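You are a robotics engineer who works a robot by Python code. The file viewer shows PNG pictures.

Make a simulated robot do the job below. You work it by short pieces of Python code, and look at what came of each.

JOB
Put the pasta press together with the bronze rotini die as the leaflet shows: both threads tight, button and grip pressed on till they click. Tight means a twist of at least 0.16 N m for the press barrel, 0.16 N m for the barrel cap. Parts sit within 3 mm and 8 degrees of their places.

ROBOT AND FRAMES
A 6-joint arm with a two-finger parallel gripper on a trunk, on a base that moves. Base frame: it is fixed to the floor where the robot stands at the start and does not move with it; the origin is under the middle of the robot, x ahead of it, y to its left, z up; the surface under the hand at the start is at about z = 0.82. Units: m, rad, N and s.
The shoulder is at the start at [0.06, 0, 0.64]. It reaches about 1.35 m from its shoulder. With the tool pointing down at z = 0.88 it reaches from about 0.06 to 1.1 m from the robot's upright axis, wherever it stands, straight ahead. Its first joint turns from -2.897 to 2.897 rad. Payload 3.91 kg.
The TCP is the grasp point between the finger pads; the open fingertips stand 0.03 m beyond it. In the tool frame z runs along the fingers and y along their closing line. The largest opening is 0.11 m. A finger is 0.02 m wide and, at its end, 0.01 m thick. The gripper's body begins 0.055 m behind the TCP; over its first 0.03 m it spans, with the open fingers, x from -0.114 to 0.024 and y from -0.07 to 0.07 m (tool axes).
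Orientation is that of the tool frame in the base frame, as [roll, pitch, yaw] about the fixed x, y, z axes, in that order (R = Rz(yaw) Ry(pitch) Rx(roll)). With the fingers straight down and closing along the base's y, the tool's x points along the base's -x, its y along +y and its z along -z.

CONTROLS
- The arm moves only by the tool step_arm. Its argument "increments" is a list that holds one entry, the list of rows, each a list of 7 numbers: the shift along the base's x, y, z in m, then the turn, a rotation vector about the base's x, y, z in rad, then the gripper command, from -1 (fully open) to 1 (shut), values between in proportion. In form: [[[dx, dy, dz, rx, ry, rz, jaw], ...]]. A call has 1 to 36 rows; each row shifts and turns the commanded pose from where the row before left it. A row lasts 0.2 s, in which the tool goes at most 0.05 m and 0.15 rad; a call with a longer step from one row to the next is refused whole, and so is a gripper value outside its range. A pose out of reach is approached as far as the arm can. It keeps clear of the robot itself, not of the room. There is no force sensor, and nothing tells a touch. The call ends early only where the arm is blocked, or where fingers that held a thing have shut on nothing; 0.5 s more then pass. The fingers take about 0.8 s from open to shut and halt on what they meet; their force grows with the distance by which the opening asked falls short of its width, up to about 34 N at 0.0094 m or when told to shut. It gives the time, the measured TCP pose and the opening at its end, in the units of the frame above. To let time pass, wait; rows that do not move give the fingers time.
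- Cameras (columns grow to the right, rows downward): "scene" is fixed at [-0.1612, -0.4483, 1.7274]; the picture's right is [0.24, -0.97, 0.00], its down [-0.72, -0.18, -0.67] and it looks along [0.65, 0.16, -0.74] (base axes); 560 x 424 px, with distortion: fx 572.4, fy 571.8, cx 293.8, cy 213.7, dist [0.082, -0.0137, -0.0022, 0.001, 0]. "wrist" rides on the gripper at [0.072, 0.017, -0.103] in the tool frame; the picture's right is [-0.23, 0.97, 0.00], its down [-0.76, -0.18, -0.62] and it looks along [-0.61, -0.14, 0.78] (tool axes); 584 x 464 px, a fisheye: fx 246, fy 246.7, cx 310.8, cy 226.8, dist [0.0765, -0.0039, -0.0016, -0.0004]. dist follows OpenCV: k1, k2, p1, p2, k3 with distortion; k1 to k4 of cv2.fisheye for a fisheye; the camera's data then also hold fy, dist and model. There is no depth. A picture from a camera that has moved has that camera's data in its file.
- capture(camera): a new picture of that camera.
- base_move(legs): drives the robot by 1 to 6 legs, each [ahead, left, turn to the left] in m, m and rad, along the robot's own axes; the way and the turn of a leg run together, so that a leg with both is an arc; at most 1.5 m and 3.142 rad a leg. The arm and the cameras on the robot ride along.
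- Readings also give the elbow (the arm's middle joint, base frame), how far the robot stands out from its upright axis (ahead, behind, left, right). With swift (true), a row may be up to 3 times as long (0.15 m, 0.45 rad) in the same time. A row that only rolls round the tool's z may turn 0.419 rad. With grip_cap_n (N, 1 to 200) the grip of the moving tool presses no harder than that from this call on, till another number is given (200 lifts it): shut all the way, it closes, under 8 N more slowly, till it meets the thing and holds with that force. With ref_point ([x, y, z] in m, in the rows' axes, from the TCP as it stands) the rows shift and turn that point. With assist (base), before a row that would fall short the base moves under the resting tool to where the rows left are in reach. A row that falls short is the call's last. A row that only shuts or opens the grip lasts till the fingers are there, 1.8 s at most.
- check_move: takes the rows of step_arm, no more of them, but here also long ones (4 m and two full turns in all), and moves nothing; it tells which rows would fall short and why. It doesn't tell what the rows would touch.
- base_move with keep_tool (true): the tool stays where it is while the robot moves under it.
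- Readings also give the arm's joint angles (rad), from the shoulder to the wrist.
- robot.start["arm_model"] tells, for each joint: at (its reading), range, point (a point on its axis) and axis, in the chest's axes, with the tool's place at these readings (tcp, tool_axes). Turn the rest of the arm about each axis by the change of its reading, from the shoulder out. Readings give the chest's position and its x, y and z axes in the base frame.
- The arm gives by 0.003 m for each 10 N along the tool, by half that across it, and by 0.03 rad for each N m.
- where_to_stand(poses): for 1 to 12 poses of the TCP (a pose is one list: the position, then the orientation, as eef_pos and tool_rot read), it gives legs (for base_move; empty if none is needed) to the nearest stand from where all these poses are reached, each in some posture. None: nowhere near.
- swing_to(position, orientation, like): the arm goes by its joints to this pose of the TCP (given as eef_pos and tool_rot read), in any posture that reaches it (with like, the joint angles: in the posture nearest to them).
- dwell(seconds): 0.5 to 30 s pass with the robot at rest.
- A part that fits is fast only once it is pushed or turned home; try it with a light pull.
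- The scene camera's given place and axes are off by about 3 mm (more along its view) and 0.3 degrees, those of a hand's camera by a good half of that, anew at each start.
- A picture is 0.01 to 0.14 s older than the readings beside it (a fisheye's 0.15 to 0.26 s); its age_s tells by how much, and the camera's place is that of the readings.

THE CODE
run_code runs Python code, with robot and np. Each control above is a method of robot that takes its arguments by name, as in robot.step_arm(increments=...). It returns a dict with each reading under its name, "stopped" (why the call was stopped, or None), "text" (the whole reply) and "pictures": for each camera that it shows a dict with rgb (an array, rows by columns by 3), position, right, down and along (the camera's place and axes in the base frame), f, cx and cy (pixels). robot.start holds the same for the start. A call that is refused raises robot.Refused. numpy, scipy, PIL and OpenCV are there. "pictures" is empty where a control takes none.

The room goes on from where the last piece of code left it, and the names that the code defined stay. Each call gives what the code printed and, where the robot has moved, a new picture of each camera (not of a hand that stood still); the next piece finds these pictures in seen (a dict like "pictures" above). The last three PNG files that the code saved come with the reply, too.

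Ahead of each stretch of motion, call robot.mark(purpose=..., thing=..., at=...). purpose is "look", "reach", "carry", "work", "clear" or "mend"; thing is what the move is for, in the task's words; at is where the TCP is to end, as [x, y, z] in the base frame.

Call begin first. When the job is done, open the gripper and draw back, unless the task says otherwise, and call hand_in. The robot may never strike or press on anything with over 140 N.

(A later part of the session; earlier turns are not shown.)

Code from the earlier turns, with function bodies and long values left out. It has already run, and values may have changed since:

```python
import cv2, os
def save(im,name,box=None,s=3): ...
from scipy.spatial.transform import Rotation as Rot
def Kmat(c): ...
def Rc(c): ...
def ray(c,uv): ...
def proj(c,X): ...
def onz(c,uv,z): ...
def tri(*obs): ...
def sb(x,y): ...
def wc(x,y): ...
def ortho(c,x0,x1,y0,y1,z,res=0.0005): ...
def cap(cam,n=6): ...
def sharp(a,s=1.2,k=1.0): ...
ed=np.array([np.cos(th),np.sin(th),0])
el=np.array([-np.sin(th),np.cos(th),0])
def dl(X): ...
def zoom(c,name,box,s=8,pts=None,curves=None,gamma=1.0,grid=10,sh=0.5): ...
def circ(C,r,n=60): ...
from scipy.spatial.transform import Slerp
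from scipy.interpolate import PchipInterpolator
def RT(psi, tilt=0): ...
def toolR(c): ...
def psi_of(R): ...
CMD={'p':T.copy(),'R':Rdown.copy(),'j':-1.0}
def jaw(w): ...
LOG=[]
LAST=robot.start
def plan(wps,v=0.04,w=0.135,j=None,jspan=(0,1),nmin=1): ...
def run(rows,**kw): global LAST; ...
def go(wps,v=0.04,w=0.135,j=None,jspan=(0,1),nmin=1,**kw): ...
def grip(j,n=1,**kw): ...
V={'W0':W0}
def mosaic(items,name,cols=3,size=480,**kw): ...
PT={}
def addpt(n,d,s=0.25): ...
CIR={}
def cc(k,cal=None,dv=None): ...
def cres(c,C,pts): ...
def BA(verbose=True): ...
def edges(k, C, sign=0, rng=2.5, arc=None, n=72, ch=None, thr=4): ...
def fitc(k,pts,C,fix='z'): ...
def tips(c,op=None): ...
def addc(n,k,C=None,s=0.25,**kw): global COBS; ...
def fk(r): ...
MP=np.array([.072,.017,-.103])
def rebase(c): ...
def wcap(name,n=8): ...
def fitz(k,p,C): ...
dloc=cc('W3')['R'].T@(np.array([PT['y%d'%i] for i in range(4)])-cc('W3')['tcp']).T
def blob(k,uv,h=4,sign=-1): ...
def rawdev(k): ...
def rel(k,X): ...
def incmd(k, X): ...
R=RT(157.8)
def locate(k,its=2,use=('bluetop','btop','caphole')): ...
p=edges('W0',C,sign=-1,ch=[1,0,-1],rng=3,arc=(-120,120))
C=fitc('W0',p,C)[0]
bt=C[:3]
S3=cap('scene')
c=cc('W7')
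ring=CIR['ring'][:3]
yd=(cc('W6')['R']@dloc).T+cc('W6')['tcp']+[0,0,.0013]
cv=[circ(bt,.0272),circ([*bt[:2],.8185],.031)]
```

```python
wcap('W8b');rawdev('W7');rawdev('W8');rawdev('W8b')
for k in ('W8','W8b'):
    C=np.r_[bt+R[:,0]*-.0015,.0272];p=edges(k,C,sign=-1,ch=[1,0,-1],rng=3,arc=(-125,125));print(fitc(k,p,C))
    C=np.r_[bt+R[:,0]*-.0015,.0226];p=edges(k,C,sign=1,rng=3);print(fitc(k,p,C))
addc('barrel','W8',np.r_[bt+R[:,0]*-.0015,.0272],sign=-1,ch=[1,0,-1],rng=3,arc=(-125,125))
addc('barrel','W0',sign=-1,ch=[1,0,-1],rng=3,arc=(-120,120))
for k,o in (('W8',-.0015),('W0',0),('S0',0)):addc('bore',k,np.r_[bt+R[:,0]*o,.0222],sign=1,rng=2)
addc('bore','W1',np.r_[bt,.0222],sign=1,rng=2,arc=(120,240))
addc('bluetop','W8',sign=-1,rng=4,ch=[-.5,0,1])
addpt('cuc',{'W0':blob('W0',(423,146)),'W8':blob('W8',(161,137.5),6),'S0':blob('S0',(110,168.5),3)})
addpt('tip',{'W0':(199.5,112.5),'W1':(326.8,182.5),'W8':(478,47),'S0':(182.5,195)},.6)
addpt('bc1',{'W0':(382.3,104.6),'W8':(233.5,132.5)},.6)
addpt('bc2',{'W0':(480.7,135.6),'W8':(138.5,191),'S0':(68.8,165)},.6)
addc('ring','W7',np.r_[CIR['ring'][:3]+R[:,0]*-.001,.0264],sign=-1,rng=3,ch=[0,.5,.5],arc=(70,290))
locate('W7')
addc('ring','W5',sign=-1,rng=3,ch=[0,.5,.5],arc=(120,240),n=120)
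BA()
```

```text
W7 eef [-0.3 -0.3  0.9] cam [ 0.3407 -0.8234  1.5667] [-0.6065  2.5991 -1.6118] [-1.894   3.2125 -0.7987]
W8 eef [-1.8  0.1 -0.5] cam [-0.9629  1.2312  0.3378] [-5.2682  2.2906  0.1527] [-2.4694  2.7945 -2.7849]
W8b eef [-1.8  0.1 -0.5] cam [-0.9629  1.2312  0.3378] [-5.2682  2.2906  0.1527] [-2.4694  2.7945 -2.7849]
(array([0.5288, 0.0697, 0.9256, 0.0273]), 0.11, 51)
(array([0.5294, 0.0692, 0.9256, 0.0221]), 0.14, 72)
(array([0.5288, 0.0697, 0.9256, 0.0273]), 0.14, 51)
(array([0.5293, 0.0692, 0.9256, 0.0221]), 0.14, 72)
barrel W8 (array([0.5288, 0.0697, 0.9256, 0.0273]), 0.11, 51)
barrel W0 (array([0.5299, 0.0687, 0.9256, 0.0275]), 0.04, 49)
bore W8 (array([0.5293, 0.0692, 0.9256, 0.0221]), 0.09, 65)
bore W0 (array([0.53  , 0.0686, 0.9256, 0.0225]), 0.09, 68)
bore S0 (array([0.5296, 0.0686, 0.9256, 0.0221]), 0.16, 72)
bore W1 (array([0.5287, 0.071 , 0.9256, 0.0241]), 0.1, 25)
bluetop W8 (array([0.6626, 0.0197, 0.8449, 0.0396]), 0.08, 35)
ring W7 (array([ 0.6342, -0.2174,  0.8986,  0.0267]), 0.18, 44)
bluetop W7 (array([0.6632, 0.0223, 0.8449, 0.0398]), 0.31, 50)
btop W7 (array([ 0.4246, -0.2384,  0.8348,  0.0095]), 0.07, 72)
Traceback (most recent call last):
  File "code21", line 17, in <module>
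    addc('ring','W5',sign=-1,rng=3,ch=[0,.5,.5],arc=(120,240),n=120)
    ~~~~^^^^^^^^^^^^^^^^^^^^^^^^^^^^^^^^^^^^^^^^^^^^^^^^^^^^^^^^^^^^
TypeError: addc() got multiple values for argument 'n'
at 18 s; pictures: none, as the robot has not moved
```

```python
addc('ring','W5',sign=-1,rng=3,ch=[0,.5,.5],arc=(120,240))
BA()
R=RT(170)
go([((0.5291,0.0694,0.95),R),((0.5291,0.0694,0.915),R)],v=0.018,j=jaw(0.072))
grip(1,grip_cap_n=30)
wcap('W9');rawdev('W9');c=cc('W9');bt=CIR['barrel'][:3]
C=np.r_[CMD['p'][:2],CIR['bore'][2:]];p=edges('W9',C,sign=1,rng=4,arc=(70,290));print(fitc('W9',p,C),fitc('W9',p,C,'r'))
cv=[circ(np.r_[CMD['p'][:2],bt[2]],.0272),circ([*CMD['p'][:2],.8185],.031),tips(c)]
zoom(c,'a.png',(220,100,410,290),6,curves=cv,pts=p,gamma=.8)
```

```text
ring W5 (array([ 0.6359, -0.2195,  0.8986,  0.0263]), 0.09, 23)
rms {'S0': 0.36, 'W0': 0.34, 'W1': 0.36, 'W2': 0.37, 'W3': 0.3, 'W4': 0.61, 'W5': 0.84, 'W7': 0.36, 'W8': 0.25}
wrist [  -0.2    -1.19    0.48    0.31    0.51    1.77   -1.31 -982.03  334.46] +- [  0.38   0.33   0.56   1.88   1.97   1.89   1.81 529.09 521.92]
scene [  0.22  -3.24   6.99   1.91  -0.49  -5.02   1.98 -15.53  70.81]
W0 [-0.48  1.73 -0.18  1.03 -2.46  1.94]
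W1 [ 0.94  0.51 -0.54  0.22  1.97  0.64]
W2 [-0.11  0.21  0.52 -1.92 -0.52 -0.62]
W3 [ 0.08 -0.31 -0.69  0.37  0.57 -1.96]
W4 [-0.86 -1.13  0.52  4.23 -0.74  1.53]
W5 [-0.72  0.17  0.6  -0.79 -1.62  1.96]
W7 [ 0.53 -0.58 -2.2  -2.52 -0.43 -0.77]
W8 [ 0.23 -0.68  1.87 -0.22  0.47 -3.77]
y0 [ 0.4628 -0.1657  0.8322] [0.52 0.51 0.94]
y1 [ 0.4481 -0.1691  0.8318] [0.54 0.52 0.94]
y2 [ 0.4446 -0.1549  0.8316] [0.54 0.52 0.93]
y3 [ 0.4591 -0.1514  0.8322] [0.52 0.52 0.93]
blue [0.6625 0.0179 0.8456] [0.65 0.67 0.96]
button [ 0.4272 -0.2396  0.8356] [0.62 0.55 0.91]
caphole [ 0.3599 -0.3169  0.8454] [0.82 0.74 0.93]
cuc [0.6513 0.1762 0.8391] [0.96 1.21 1.59]
tip [ 0.5263 -0.059   0.9424] [0.5  0.56 0.86]
bc1 [0.5894 0.1278 0.8186] [0.93 1.67 4.  ]
bc2 [0.654  0.2827 0.8205] [1.58 2.55 2.79]
ring [ 0.635  -0.2188  0.8979  0.0265] [0.47 0.48 0.77 0.09]
bluetop [0.6633 0.0184 0.8442 0.0399] [0.58 0.62 0.88 0.12]
die [ 0.4537 -0.1605  0.8296  0.0214] [0.51 0.5  0.85 0.09]
btop [ 0.4264 -0.2397  0.8341  0.0093] [0.63 0.54 0.94 0.06]
barrel [0.5289 0.069  0.9273 0.0273] [0.53 0.66 0.9  0.14]
bore [0.529  0.0691 0.9259 0.0224] [0.52 0.65 0.76 0.09]
t 19.4 pos [0.5285 0.07   0.9138] err mm [-0.6  0.6 -1.2] rot mrad [-5.  -2.6 -0.8] psi 170.0 open 0.0719 q7 -2.414
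t 20.4 pos [0.5281 0.0695 0.9136] err mm [-1.   0.1 -1.4] rot mrad [-1.4 -0.5  0.5] psi 170.0 open 0.0545 q7 -2.419
W9 eef [-1.   0.1 -1.4] cam [-0.489   0.4141  0.0984] [-1.3822 -0.5453  0.4985] [ 0.4976 -0.3219  0.2133]
(array([0.5296, 0.0691, 0.9259, 0.0225]), 0.4, 45) (array([0.5298, 0.0688, 0.9263, 0.0224]), 0.4, 45)
at 20 s; pictures: scene, wrist, a.png
```

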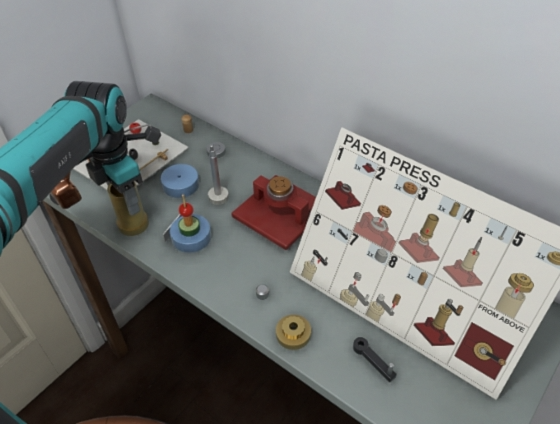

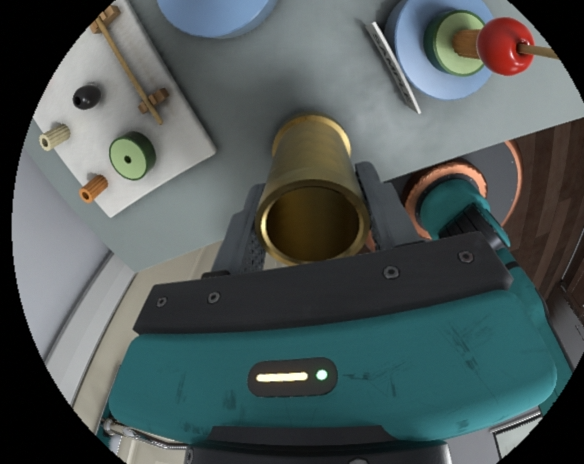

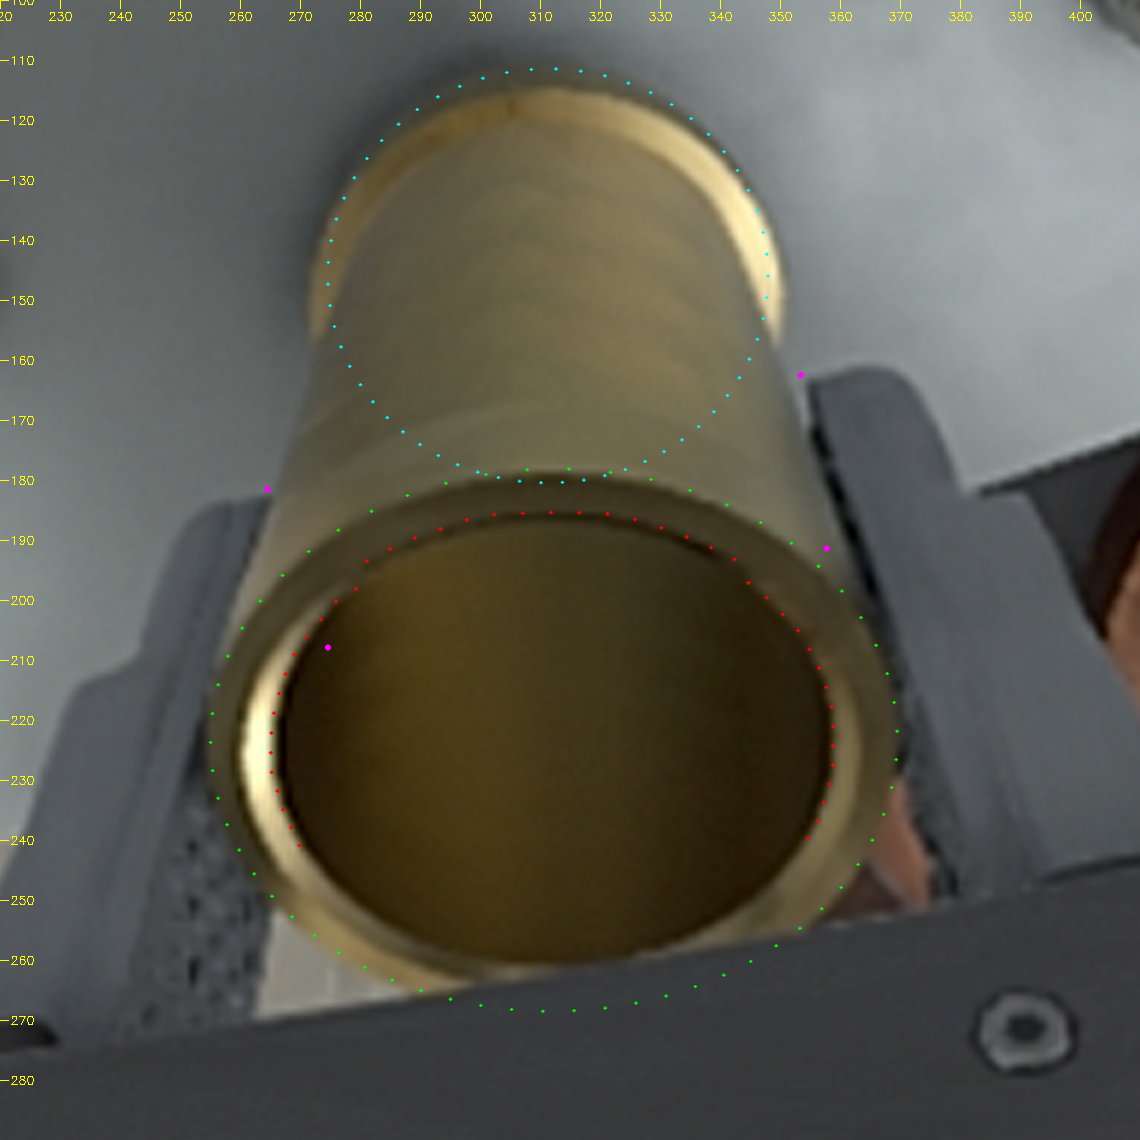

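```python
def go(wps,v=0.04,w=0.135,j=None,jspan=(0,1),nmin=1,settle=1,**kw):
    rows=plan(wps,v,w,j,jspan,nmin)[0]
    if settle: rows=np.r_[rows,[[0,0,0,0,0,0,rows[-1,6]]]*settle]
    return run(rows,**kw)
AX=np.array([0.6355,-0.2192])
robot.mark(purpose='carry',thing='press barrel',at=[*AX,0.99])
go([((0.531,0.064,0.99),R),((0.548,0.015,1.058),R),((0.572,-0.08,1.064),R),((0.622,-0.195,1.05),R),((*AX,1.012),R)],v=0.038)
wcap('W10');rawdev('W10');c=cc('W10');V['S4']=cap('scene')
bb=np.r_[CMD['p'][:2],CMD['p'][2]-.097]
cv=[circ(bb+[0,0,.109],.0272),circ(bb,.031),circ(CIR['ring'][:3],.0264)]
zoom(c,'a.png',(220,80,410,280),5,curves=cv,gamma=.8)
zoom(cc('S4'),'b.png',(250,130,310,210),12,curves=cv,gamma=.8)
```

```text
STOPPED stopped in row 5: the held thing left the tool; the commanded pose is now the measured one time: 21.8
eef_pos: [0.5407, 0.0359, 1.0409]
tool_rot: [-3.14, 0.001, -0.572]
opening: 0.0203
joint angles: [-0.075, -0.195, 0.0, 1.819, 0.003, 1.517, -2.494]
elbow: [-0.0098, -0.0055, 1.2281]
joints allow a turn about the tool's z of: [5.411, -0.524]
robot x, y, heading: [-0.0013, -0.0011, 0.001]
stands out: [0.617, 0.305, 0.305, 0.305]
chest position: [0.061, 0.0005, 0.64]
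chest axes: [[1.0, 0.0001, -0.0022], [-0.0001, 1.0, -0.0001], [0.0022, 0.0001, 1.0]]
stopped in row 5: the held thing left the tool; the commanded pose is now the measured one
t 21.8 pos [0.5407 0.0359 1.0409] err mm [-94.8 255.1  28.9] rot mrad [2.4 0.7 3.7] psi 170.2 open 0.0203 q7 -2.494
W10 eef [-94.8 255.1  28.9] cam [-95.2973 256.1123  30.8111] [5.4394 0.386  4.4628] [ 1.8804 -0.0234  2.2125]
at 22 s; pictures: scene, wrist, a.png, b.png
```

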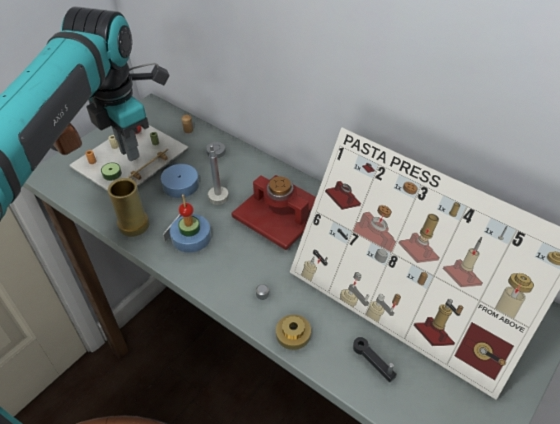

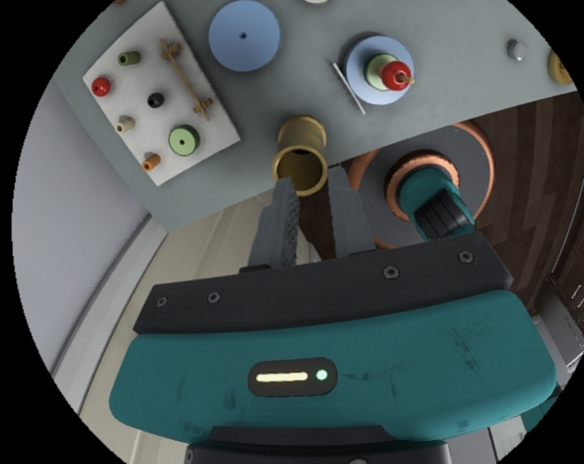

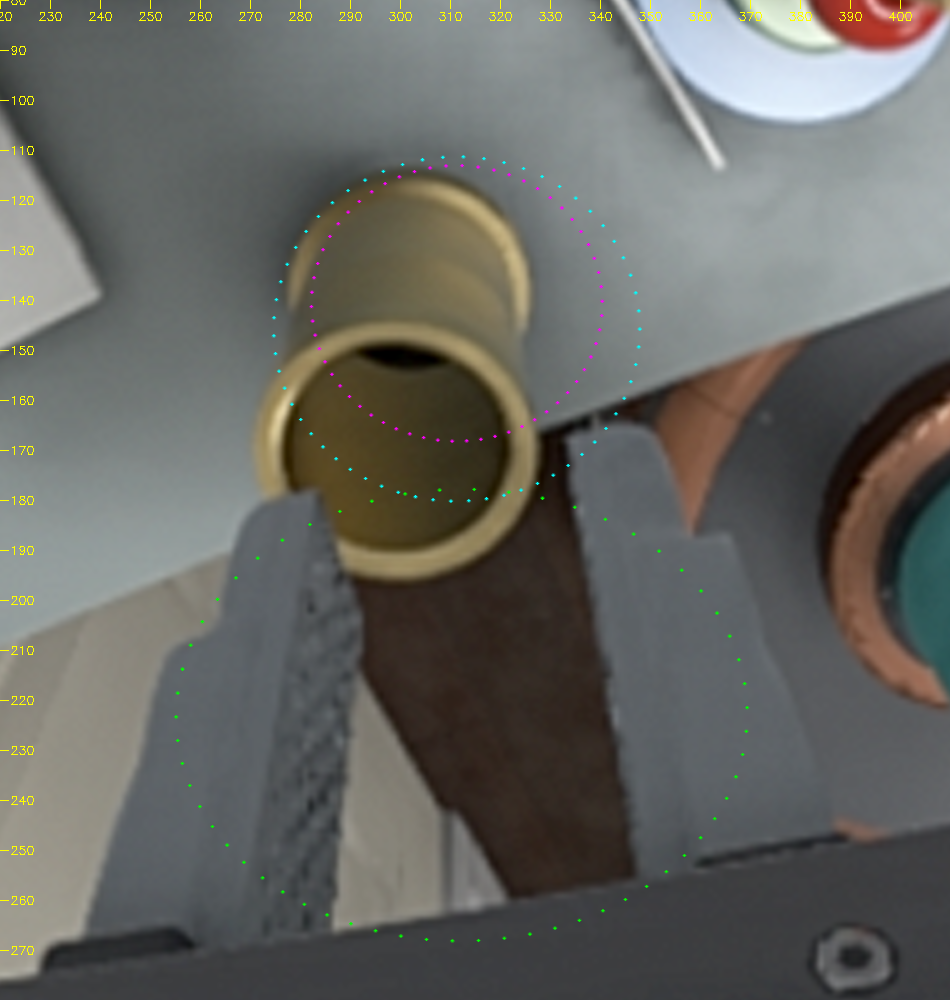

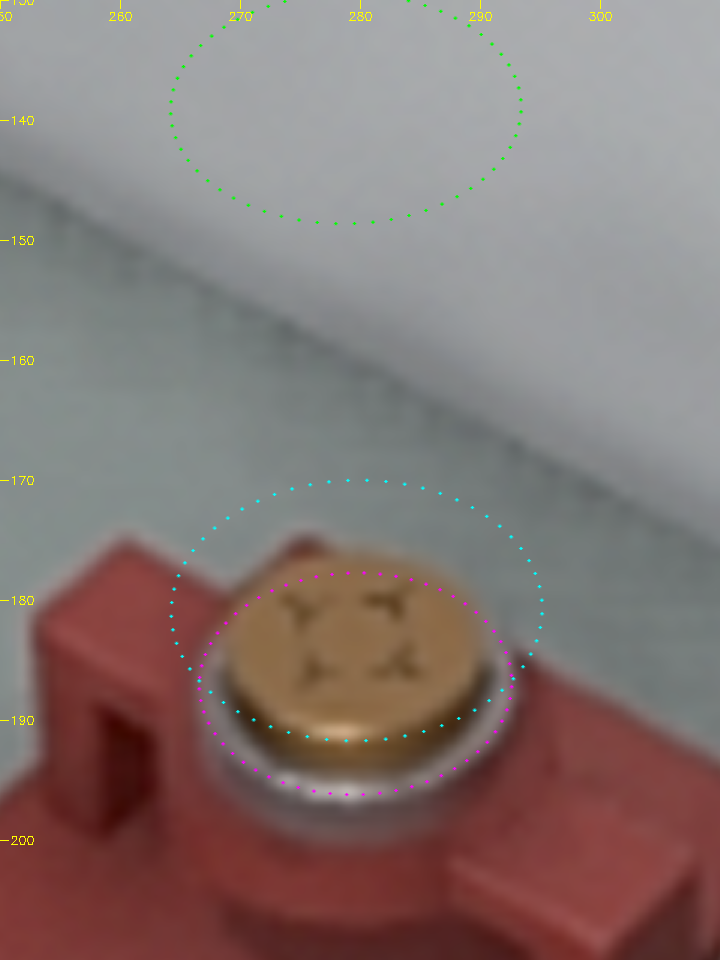

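```python
print(LAST['text'])
for k in ('S0','S4'):
    p=edges(k,CIR['bore'],sign=1,rng=2.5);print(k,fitc(k,p,CIR['bore']))
pm=np.array(LAST['eef_pos']);c=V['W10']
print(c['raw']['position']-c['raw']['R']@MP)
CMD['p']=(pm+c['raw']['position']-c['raw']['R']@MP)/2+[.0005,0,0];CMD['R']=R.copy()
wcap('W10');c=cc('W10');print(c['age_s']);rawdev('W10')
p=edges('W10',CIR['bore'],sign=1,rng=3);print(fitc('W10',p,CIR['bore']))
cv=[circ(bt,.0272),circ([*bt[:2],.818],.031)]
mosaic([(cc('S0'),(128,207),32,cv),(cc('S4'),(128,207),32,cv),(c,(305,170),70,cv),(cc('W9'),(360,200),45),(cc('W9'),(265,220),45),(cc('W3'),(350,200),45)],'a.png',gamma=.7)
```

```text
time: 21.8
eef_pos: [0.5407, 0.0359, 1.0409]
tool_rot: [-3.14, 0.001, -0.572]
opening: 0.0203
joint angles: [-0.075, -0.195, 0.0, 1.819, 0.003, 1.517, -2.494]
elbow: [-0.0098, -0.0055, 1.2281]
joints allow a turn about the tool's z of: [5.411, -0.524]
robot x, y, heading: [-0.0013, -0.0011, 0.001]
stands out: [0.617, 0.305, 0.305, 0.305]
chest position: [0.061, 0.0005, 0.64]
chest axes: [[1.0, 0.0001, -0.0022], [-0.0001, 1.0, -0.0001], [0.0022, 0.0001, 1.0]]
stopped in row 5: the held thing left the tool; the commanded pose is now the measured one
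S0 (array([0.5289, 0.0691, 0.9259, 0.0222]), 0.18, 71)
S4 (array([0.5283, 0.0684, 0.9259, 0.0222]), 0.15, 72)
[0.5402 0.0369 1.0428]
0.241
W10 eef [-0.2513 -0.5062 -0.9555] cam [-0.6015 -0.0865 -0.3706] [ 2.205  -0.639   3.6939] [ 1.8804 -0.0234  2.2125]
(array([0.5288, 0.0662, 0.9259, 0.0224]), 0.24, 54)
at 22 s; pictures: a.png
```

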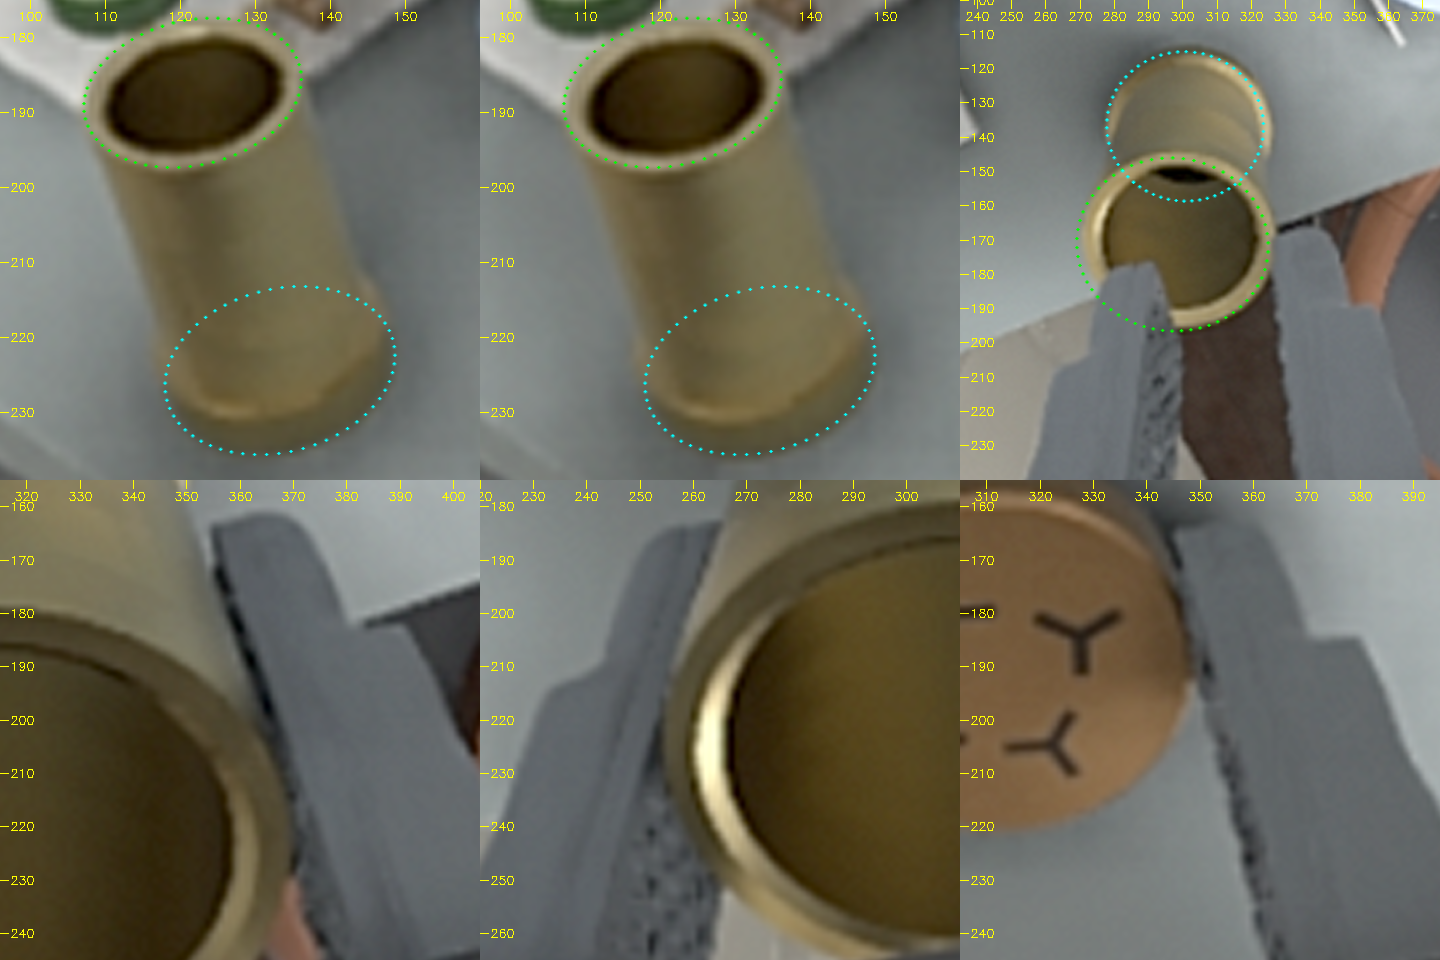

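```python
def run(rows,**kw):
    global LAST
    rows=np.array(rows,float)
    for k in range(0,len(rows),36):
        ch=rows[k:k+36]
        r=robot.step_arm(increments=[ch.tolist()],**kw);LAST=r
        for x in ch:
            CMD['p']=CMD['p']+x[:3];CMD['R']=Rot.from_rotvec(x[3:6]).as_matrix()@CMD['R'];CMD['j']=x[6]
        if r['stopped']:
            print('STOPPED',r['text'])
            if 'measured one' in r['text']:
                CMD['p']=np.array(r['eef_pos']);CMD['R']=Rot.from_euler('xyz',r['tool_rot']).as_matrix()
            raise RuntimeError('stopped')
    c=r['pictures'].get('wrist') or robot.capture(camera='wrist')['pictures']['wrist']
    R=toolR(c);p=np.array(r['eef_pos']);pc=c['position']-R@MP
    er=Rot.from_matrix(R@CMD['R'].T).as_rotvec();e2=Rot.from_matrix(Rot.from_euler('xyz',r['tool_rot']).as_matrix()@CMD['R'].T).as_rotvec()
    q=r['joint angles'];f=fk(r)
    LOG.append(dict(p=p,R=R,cp=CMD['p'].copy(),cR=CMD['R'].copy(),q=q,o=r['opening'],cam=c['position']))
    print('t %.1f'%r['time'],'cmd',CMD['p'],'psi %.0f'%psi_of(CMD['R']),'e',np.round((p-CMD['p'])*1e3,1),np.round((pc-CMD['p'])*1e3,1),'rot',np.round(er*1e3,1),np.round(e2*1e3,1),'fk',np.round((f[0]-CMD['p'])*1e3,1),np.round(f[1]*1e3,1),'open',r['opening'],'q7',q[6],'chest',r['chest axes'][2][:2])
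    return r
robot.mark(purpose='mend',thing='press barrel',at=[0.5285,0.0682,0.90])
go([((0.530,0.062,1.0),R),((0.5285,0.0680,0.968),R)],v=0.025,j=jaw(0.08),jspan=(0,.5),grip_cap_n=200,settle=2)
wcap('W11')
p=edges('W11',np.r_[0.5283,0.0684,CIR['bore'][2:]],sign=1,rng=4);print(fitc('W11',p,CIR['bore']),fitc('W11',p,CIR['bore'],'r'))
p=edges('W11',np.r_[0.5283,0.0684,CIR['barrel'][2:]],sign=-1,ch=[1,0,-1],rng=4,arc=(-125,125));print(fitc('W11',p,CIR['barrel']),fitc('W11',p,CIR['barrel'],'r'))
```

```text
t 23.8 cmd [0.5285 0.068  0.968 ] psi 170 e [ 0.1  0.6 -1. ] [-1.2  0.4  0.4] rot [2.1 3.4 2.9] [2.7 3.  1.2] fk [-2.9  1.1  2.5] [2.6 0.4 3.2] open 0.0801 q7 -2.426 chest [0.002, 0.0002]
(array([0.5278, 0.0667, 0.9259, 0.0224]), 0.13, 68) (array([0.5278, 0.0667, 0.9259, 0.0224]), 0.13, 68)
(array([0.5277, 0.0668, 0.9273, 0.0272]), 0.14, 50) (array([0.5275, 0.067 , 0.9269, 0.0273]), 0.14, 50)
at 24 s; pictures: scene, wrist
```

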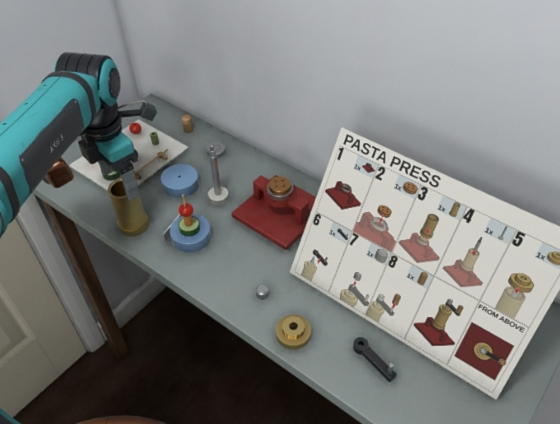

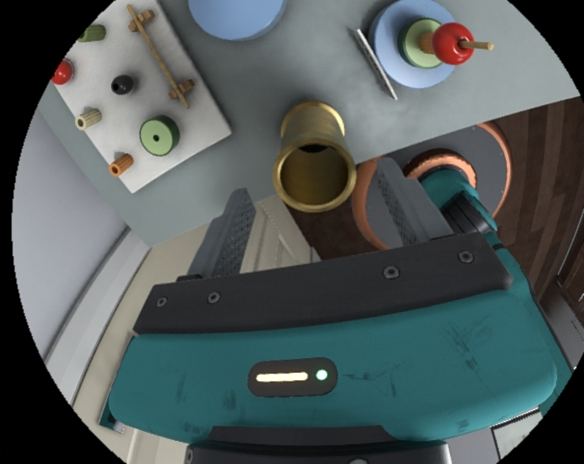

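```python
go([((0.5279,0.0670,0.95),R),((0.5279,0.0670,0.903),R)],v=0.018,j=jaw(0.068),settle=0)
grip(1,3)
wcap('W12')
go([((0.5279,0.0670,0.918),R)],v=0.006,settle=2)
wcap('W13')
for k in ('W12','W13'):
    c=cc(k);C=np.r_[c['tcp']+[0,0,.023],.0224];p=edges(k,C,sign=1,rng=6,arc=(100,260));print(fitc(k,p,C,'r'))
mosaic([(cc('W12'),(312,195),100),(cc('W13'),(312,195),100)],'a.png',cols=2,size=700,gamma=.8,grid=20)
```

```text
t 25.3 cmd [0.5279 0.067  0.903 ] psi 170 e [-0.8  0.7 -1.8] [-0.7  1.1 -0.4] rot [2.8 0.  3.7] [ 3.  -1.9  1.2] fk [-3.8  0.9  2.4] [ 3.1 -3.5  2.9] open 0.0673 q7 -2.428 chest [0.0021, 0.0002]
t 26.3 cmd [0.5279 0.067  0.903 ] psi 170 e [-0.6  0.8 -1.7] [-0.6  1.1 -0.4] rot [0.6 1.6 3.5] [2.4 0.8 3.2] fk [-3.6  0.8  1.5] [1.6 0.3 1.2] open 0.0543 q7 -2.426 chest [0.002, 0.0002]
t 27.6 cmd [0.5279 0.067  0.918 ] psi 170 e [0.1 0.5 0. ] [ 0.2 -0.2 -0.4] rot [2.1 2.2 3.6] [3.  1.7 3.2] fk [-3.5  0.8  1.9] [1.6 0.7 1.2] open 0.0543 q7 -2.426 chest [0.0024, 0.0002]
(array([0.5279, 0.067 , 0.9269, 0.0224]), 0.19, 23)
(array([0.5278, 0.0671, 0.9413, 0.0224]), 0.39, 23)
at 28 s; pictures: scene, wrist, a.png
```

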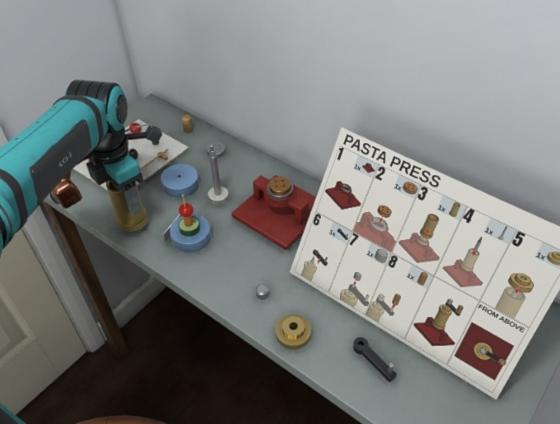

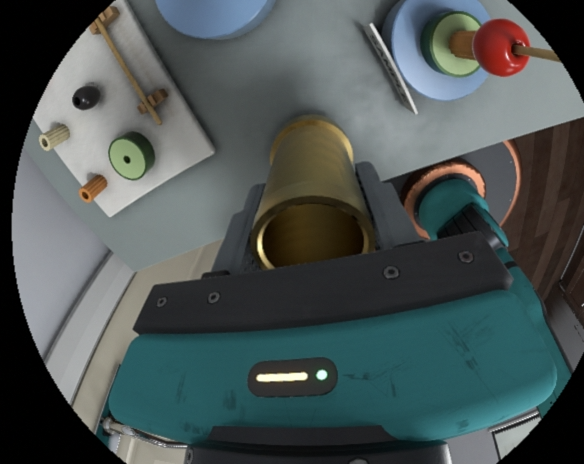

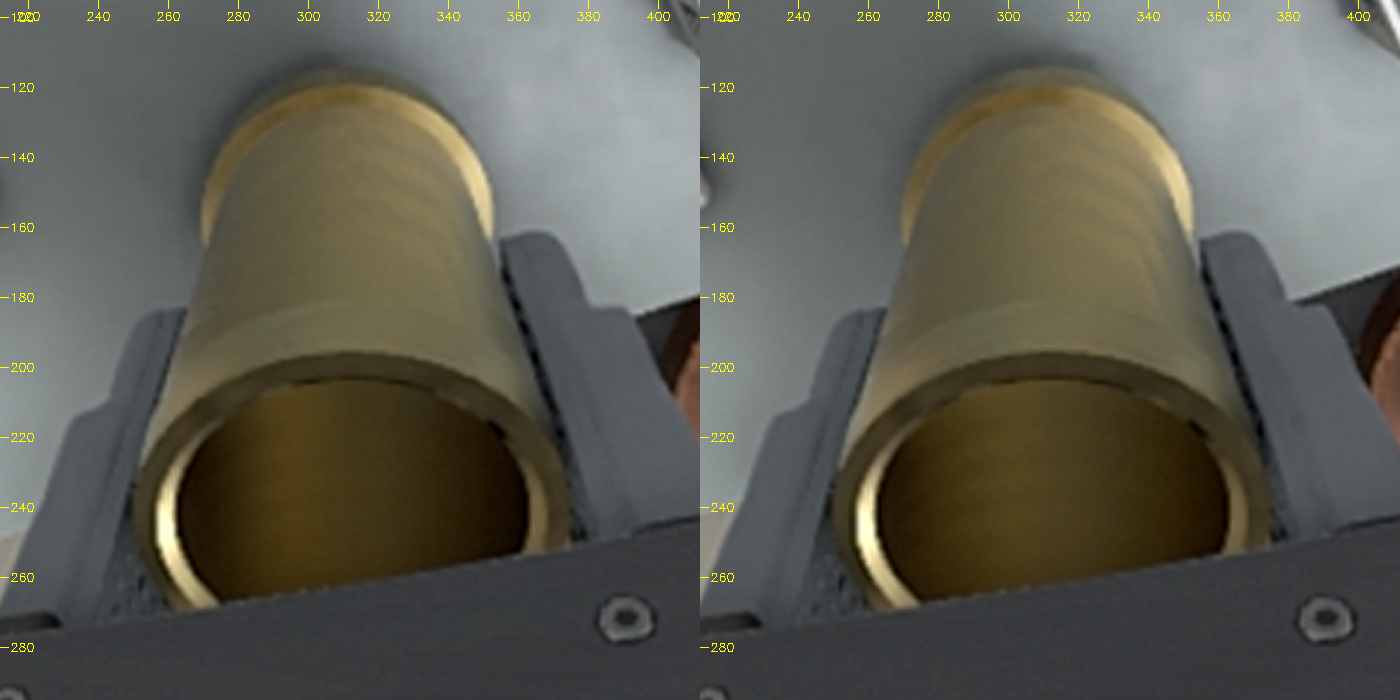

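```python
def plan(wps,v=0.04,w=0.135,j=None,jspan=(0,1),nmin=1,ramp=1):
    ps=[CMD['p']]+[np.array(x[0],float) for x in wps];Rs=[CMD['R']]+[x[1] for x in wps]
    rr=Rot.from_matrix(np.array(Rs))
    seg=[max(np.linalg.norm(ps[i+1]-ps[i])/v,(rr[i+1]*rr[i].inv()).magnitude()/w,1e-3) for i in range(len(wps))]
    t=np.r_[0,np.cumsum(seg)]
    f=PchipInterpolator(t,np.array(ps));sl=Slerp(t,rr)
    n=nmin
    while True:
        i=np.arange(n);wt=np.minimum(1,np.minimum(i+1,n-i)/(ramp+1)) if (t[-1]>1 or n>1) else np.ones(n)
        if wt.sum()>=t[-1]-1e-9:
            s=np.clip(np.r_[0,np.cumsum(wt)]/wt.sum()*t[-1],0,t[-1])
            pp=f(s);R_=sl(s)
            dp=np.diff(pp,axis=0);dr=(R_[1:]*R_[:-1].inv()).as_rotvec()
            if np.linalg.norm(dp,axis=1).max()<0.0495 and np.linalg.norm(dr,axis=1).max()<max(0.149,w*1.03): break
        n+=1
    j1=CMD['j'] if j is None else j
    js=CMD['j']+(j1-CMD['j'])*np.clip((np.arange(1,n+1)/n-jspan[0])/max(jspan[1]-jspan[0],1e-6),0,1)
    return np.c_[dp,dr,js],pp,R_
def go(wps,v=0.04,w=0.135,j=None,jspan=(0,1),nmin=1,settle=1,ramp=1,**kw):
    rows=plan(wps,v,w,j,jspan,nmin,ramp)[0]
    if settle: rows=np.r_[rows,[[0,0,0,0,0,0,rows[-1,6]]]*settle]
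    return run(rows,**kw)
def shift(a,b,box):
    x0,y0,x1,y1=box;A=V[a]['rgbf'].mean(2);B=V[b]['rgbf'].mean(2)
    A=cv2.GaussianBlur(A,(0,0),.7)-cv2.GaussianBlur(A,(0,0),3);B=cv2.GaussianBlur(B,(0,0),.7)-cv2.GaussianBlur(B,(0,0),3)
    m=12;m=min(m,x0,y0)
    r=cv2.matchTemplate(B[y0-m:y1+m,x0-m:x1+m],A[y0:y1,x0:x1],cv2.TM_CCOEFF_NORMED);iy,ix=np.unravel_index(r.argmax(),r.shape)
    try:
        s,M=cv2.findTransformECC(A[y0:y1,x0:x1].copy(),B,np.float32([[1,0,x0+ix-m],[0,1,y0+iy-m]]),cv2.MOTION_TRANSLATION,(3,50,1e-5),None,1)
        return np.round(M[:,2]-[x0,y0],2),round(s,2)
    except cv2.error: return np.array([ix-m,iy-m]),r.max()
print(shift('W12','W13',(285,190,340,212)))
robot.mark(purpose='carry',thing='press barrel',at=[*AX,0.975])
go([((0.5279,0.0670,0.95),R)],v=0.012,ramp=3,settle=0)
wcap('W14');print(shift('W13','W14',(285,190,340,212)),shift('W13','W14',(290,118,335,132)))
```

```text
(array([ 0.06, -0.09]), 0.98)
t 29.2 cmd [0.5279 0.067  0.95  ] psi 170 e [-0.6  2.3 -1.6] [-1.   0.6  0. ] rot [0.6 3.3 2.5] [3.  1.7 3.2] fk [-3.   1.8  1.3] [1.7 0.6 1.3] open 0.0543 q7 -2.424 chest [0.0023, 0.0002]
(array([ 0.24, -0.27]), 0.98) (array([0.16, 0.13]), 0.92)
at 29 s; pictures: scene, wrist
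```

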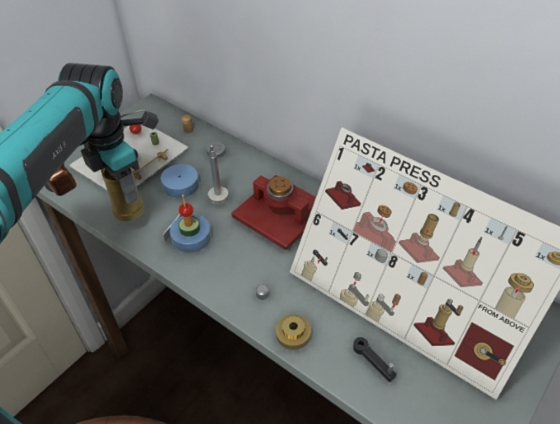

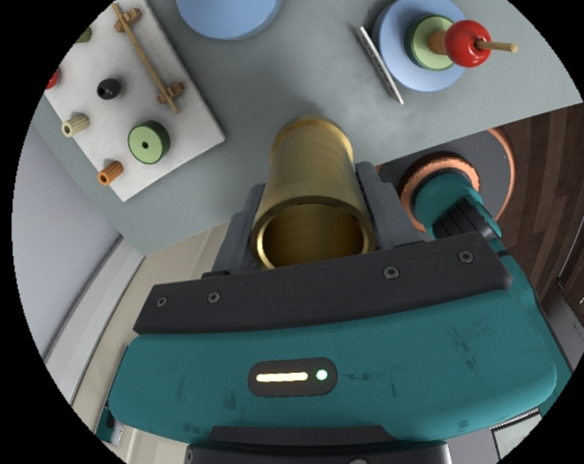

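```python
CMD['R']=Rot.from_rotvec([.0025,.0012,.002]).as_matrix()@CMD['R'];CMD['p']=CMD['p']+[0,.0008,0]
go([((0.533,0.055,0.995),R),((0.553,0.005,1.033),R),((0.583,-0.07,1.04),R),((0.622,-0.19,1.03),R),((*AX,0.997),R)],v=0.026,ramp=4,settle=2)
wcap('W15');c=cc('W15');V['S5']=cap('scene')
print(shift('W13','W15',(285,190,340,212)),shift('W13','W15',(290,118,335,132)))
bb=np.r_[CMD['p'][:2],CMD['p'][2]-.085]
cv=[circ(bb+[0,0,.109],.0272),circ(bb,.031),circ(CIR['ring'][:3],.0264)]
zoom(c,'a.png',(220,80,410,280),5,curves=cv,gamma=.8)
mosaic([(cc('S5'),(280,180),25,cv),(cc('S5'),(280,180),25)],'b.png',cols=2,size=700,gamma=.8)
```

```text
t 33.5 cmd [ 0.6355 -0.2192  0.997 ] psi 170 e [-1.4 -0.8 -1. ] [-0.5 -1.2 -0.7] rot [3.  2.3 2.7] [3.8 1.1 3.2] fk [-4.1 -0.7  1.5] [2.9 0.7 1.5] open 0.0542 q7 -2.936 chest [0.0034, -0.0009]
(array([-0.15, -0.94]), 0.84) (array([  4.18, -12.44]), 0.68)
at 34 s; pictures: scene, wrist, a.png, b.png
```

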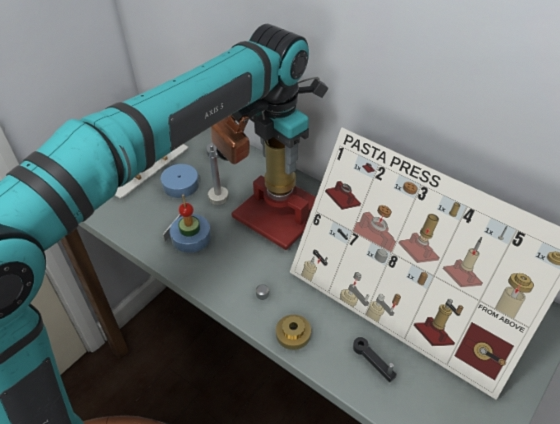

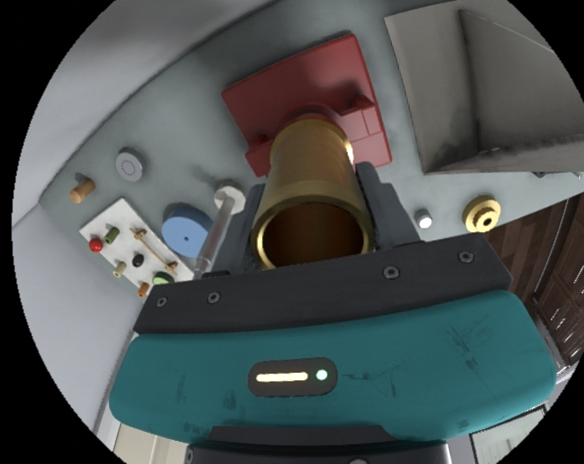

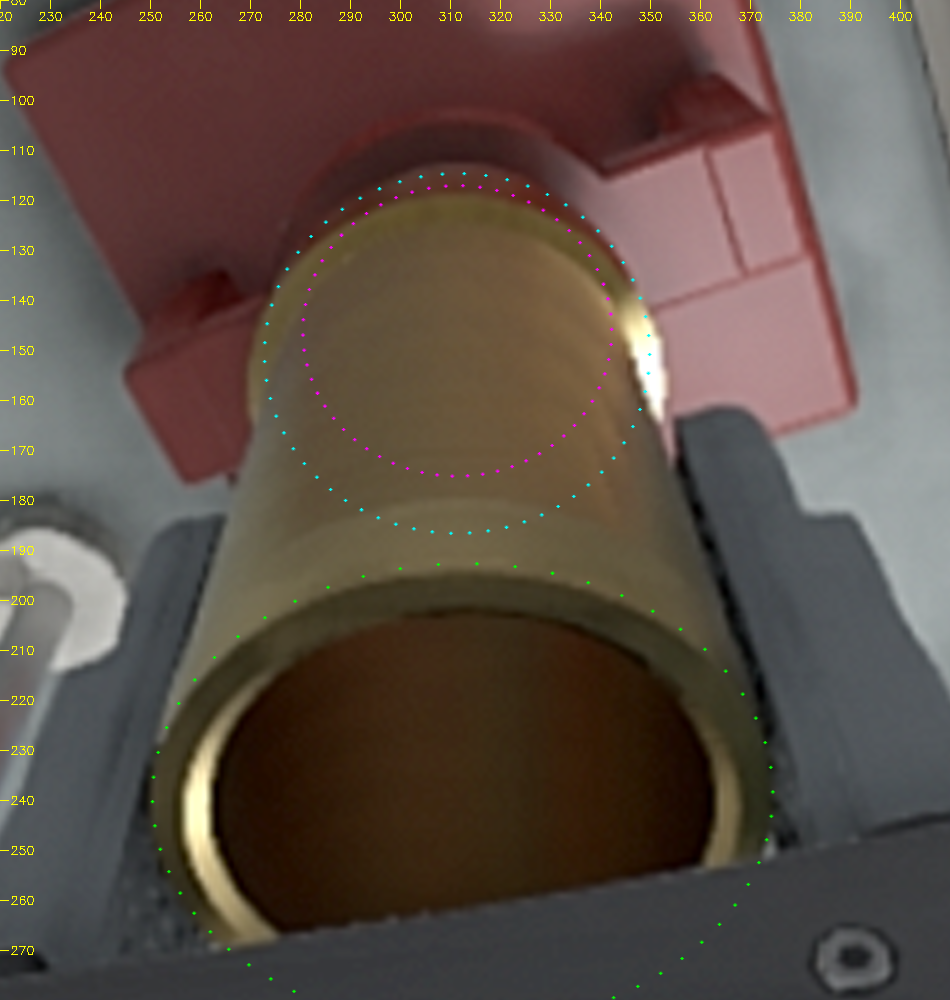

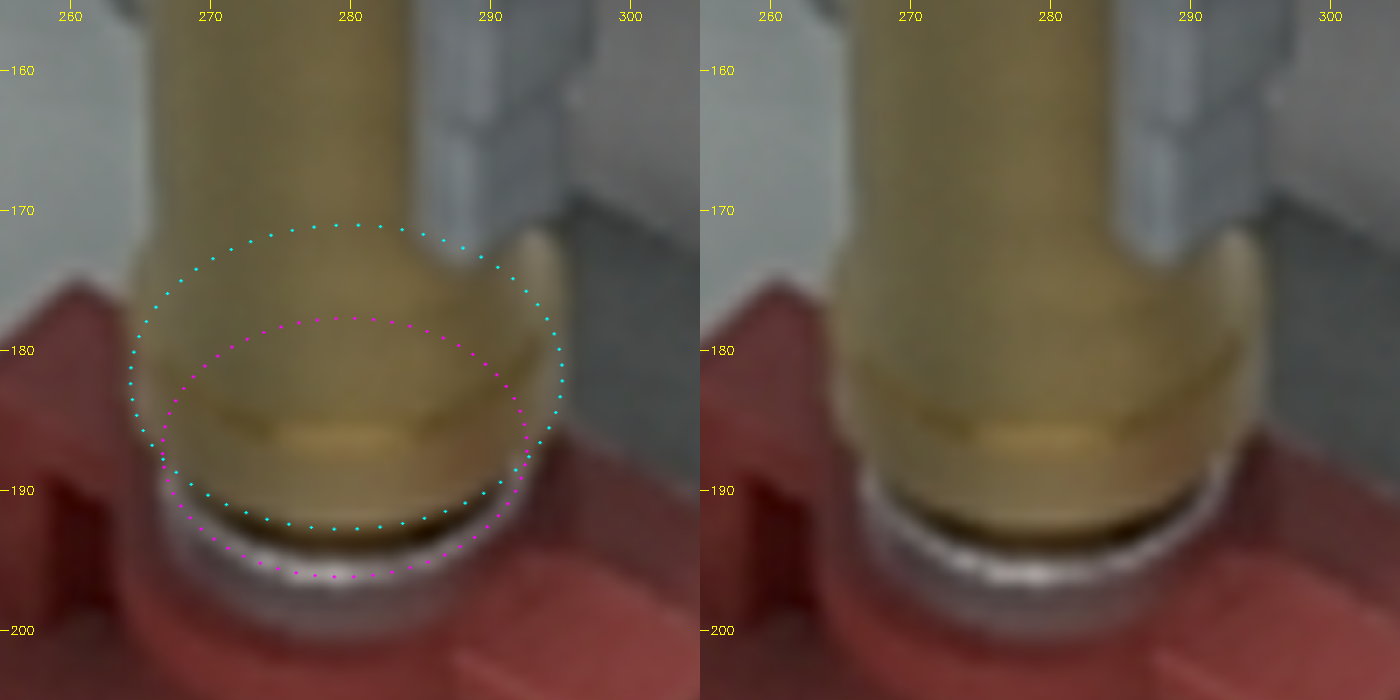

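```python
rc=CIR['ring'][:3]
def SP(a,b,z): return np.r_[rc[:2],z]+ed*a+el*b
cor={'cBL':SP(.072,.072,.829),'cBR':SP(.072,-.072,.829),'cFR':SP(-.072,-.072,.829),'bLF':SP(-.015,.06,.887),'bLB':SP(.015,.06,.887)}
it=[]
for k in ('W4','W6','W15'):
    for n,X in cor.items(): it.append((cc(k),X,10,[X]))
mosaic(it,'a.png',cols=5,size=300,grid=5,gamma=.7)
for k in ('W12','W13','W15'):
    c=cc(k);C=np.r_[c['tcp']+[0,0,.0235],.0272];p=edges(k,C,sign=1,rng=5,arc=(130,230));p=np.r_[p,edges(k,C,sign=-1,ch=[1,0,-1],rng=4,arc=(55,80,280,300))];D=fitc(k,p,C,'r');print(k,'top',rel(k,D[0][:3]),D[1:])
    C=np.r_[c['tcp']+[0,0,-.085],.0312];p2=edges(k,C,sign=-1,ch=[-.3,1.3,-1],rng=6,arc=(125,235));D=fitc(k,p2,C,'zr');print('bot',rel(k,D[0][:3]),D[1:])
mosaic([(cc(k),(312,145),48,[circ(cc(k)['tcp']+[0,0,-.085],.0312),circ(cc(k)['tcp']+[0,0,-.070],.0312)]) for k in ('W12','W15')],'b.png',cols=2,size=720,gamma=.7)
C=np.r_[bb,.0312];p=edges('S5',C,sign=-1,arc=(135,225),rng=1.5);print(fitc('S5',p,C,'zr'))
```

```text
W12 top [-0.0037 -0.0006 -0.0194] (0.45, 25)
bot [-0.0035 -0.0008  0.085 ] (0.24, 23)
W13 top [-0.0032 -0.0005 -0.0203] (0.39, 25)
bot [-0.0032 -0.0009  0.085 ] (0.57, 23)
W15 top [-0.0015 -0.0003 -0.0225] (0.22, 23)
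bot [-0.003  -0.0009  0.085 ] (0.38, 23)
(array([ 0.6359, -0.2194,  0.912 ,  0.0312]), 0.06, 18)
at 34 s; pictures: a.png, b.png
```

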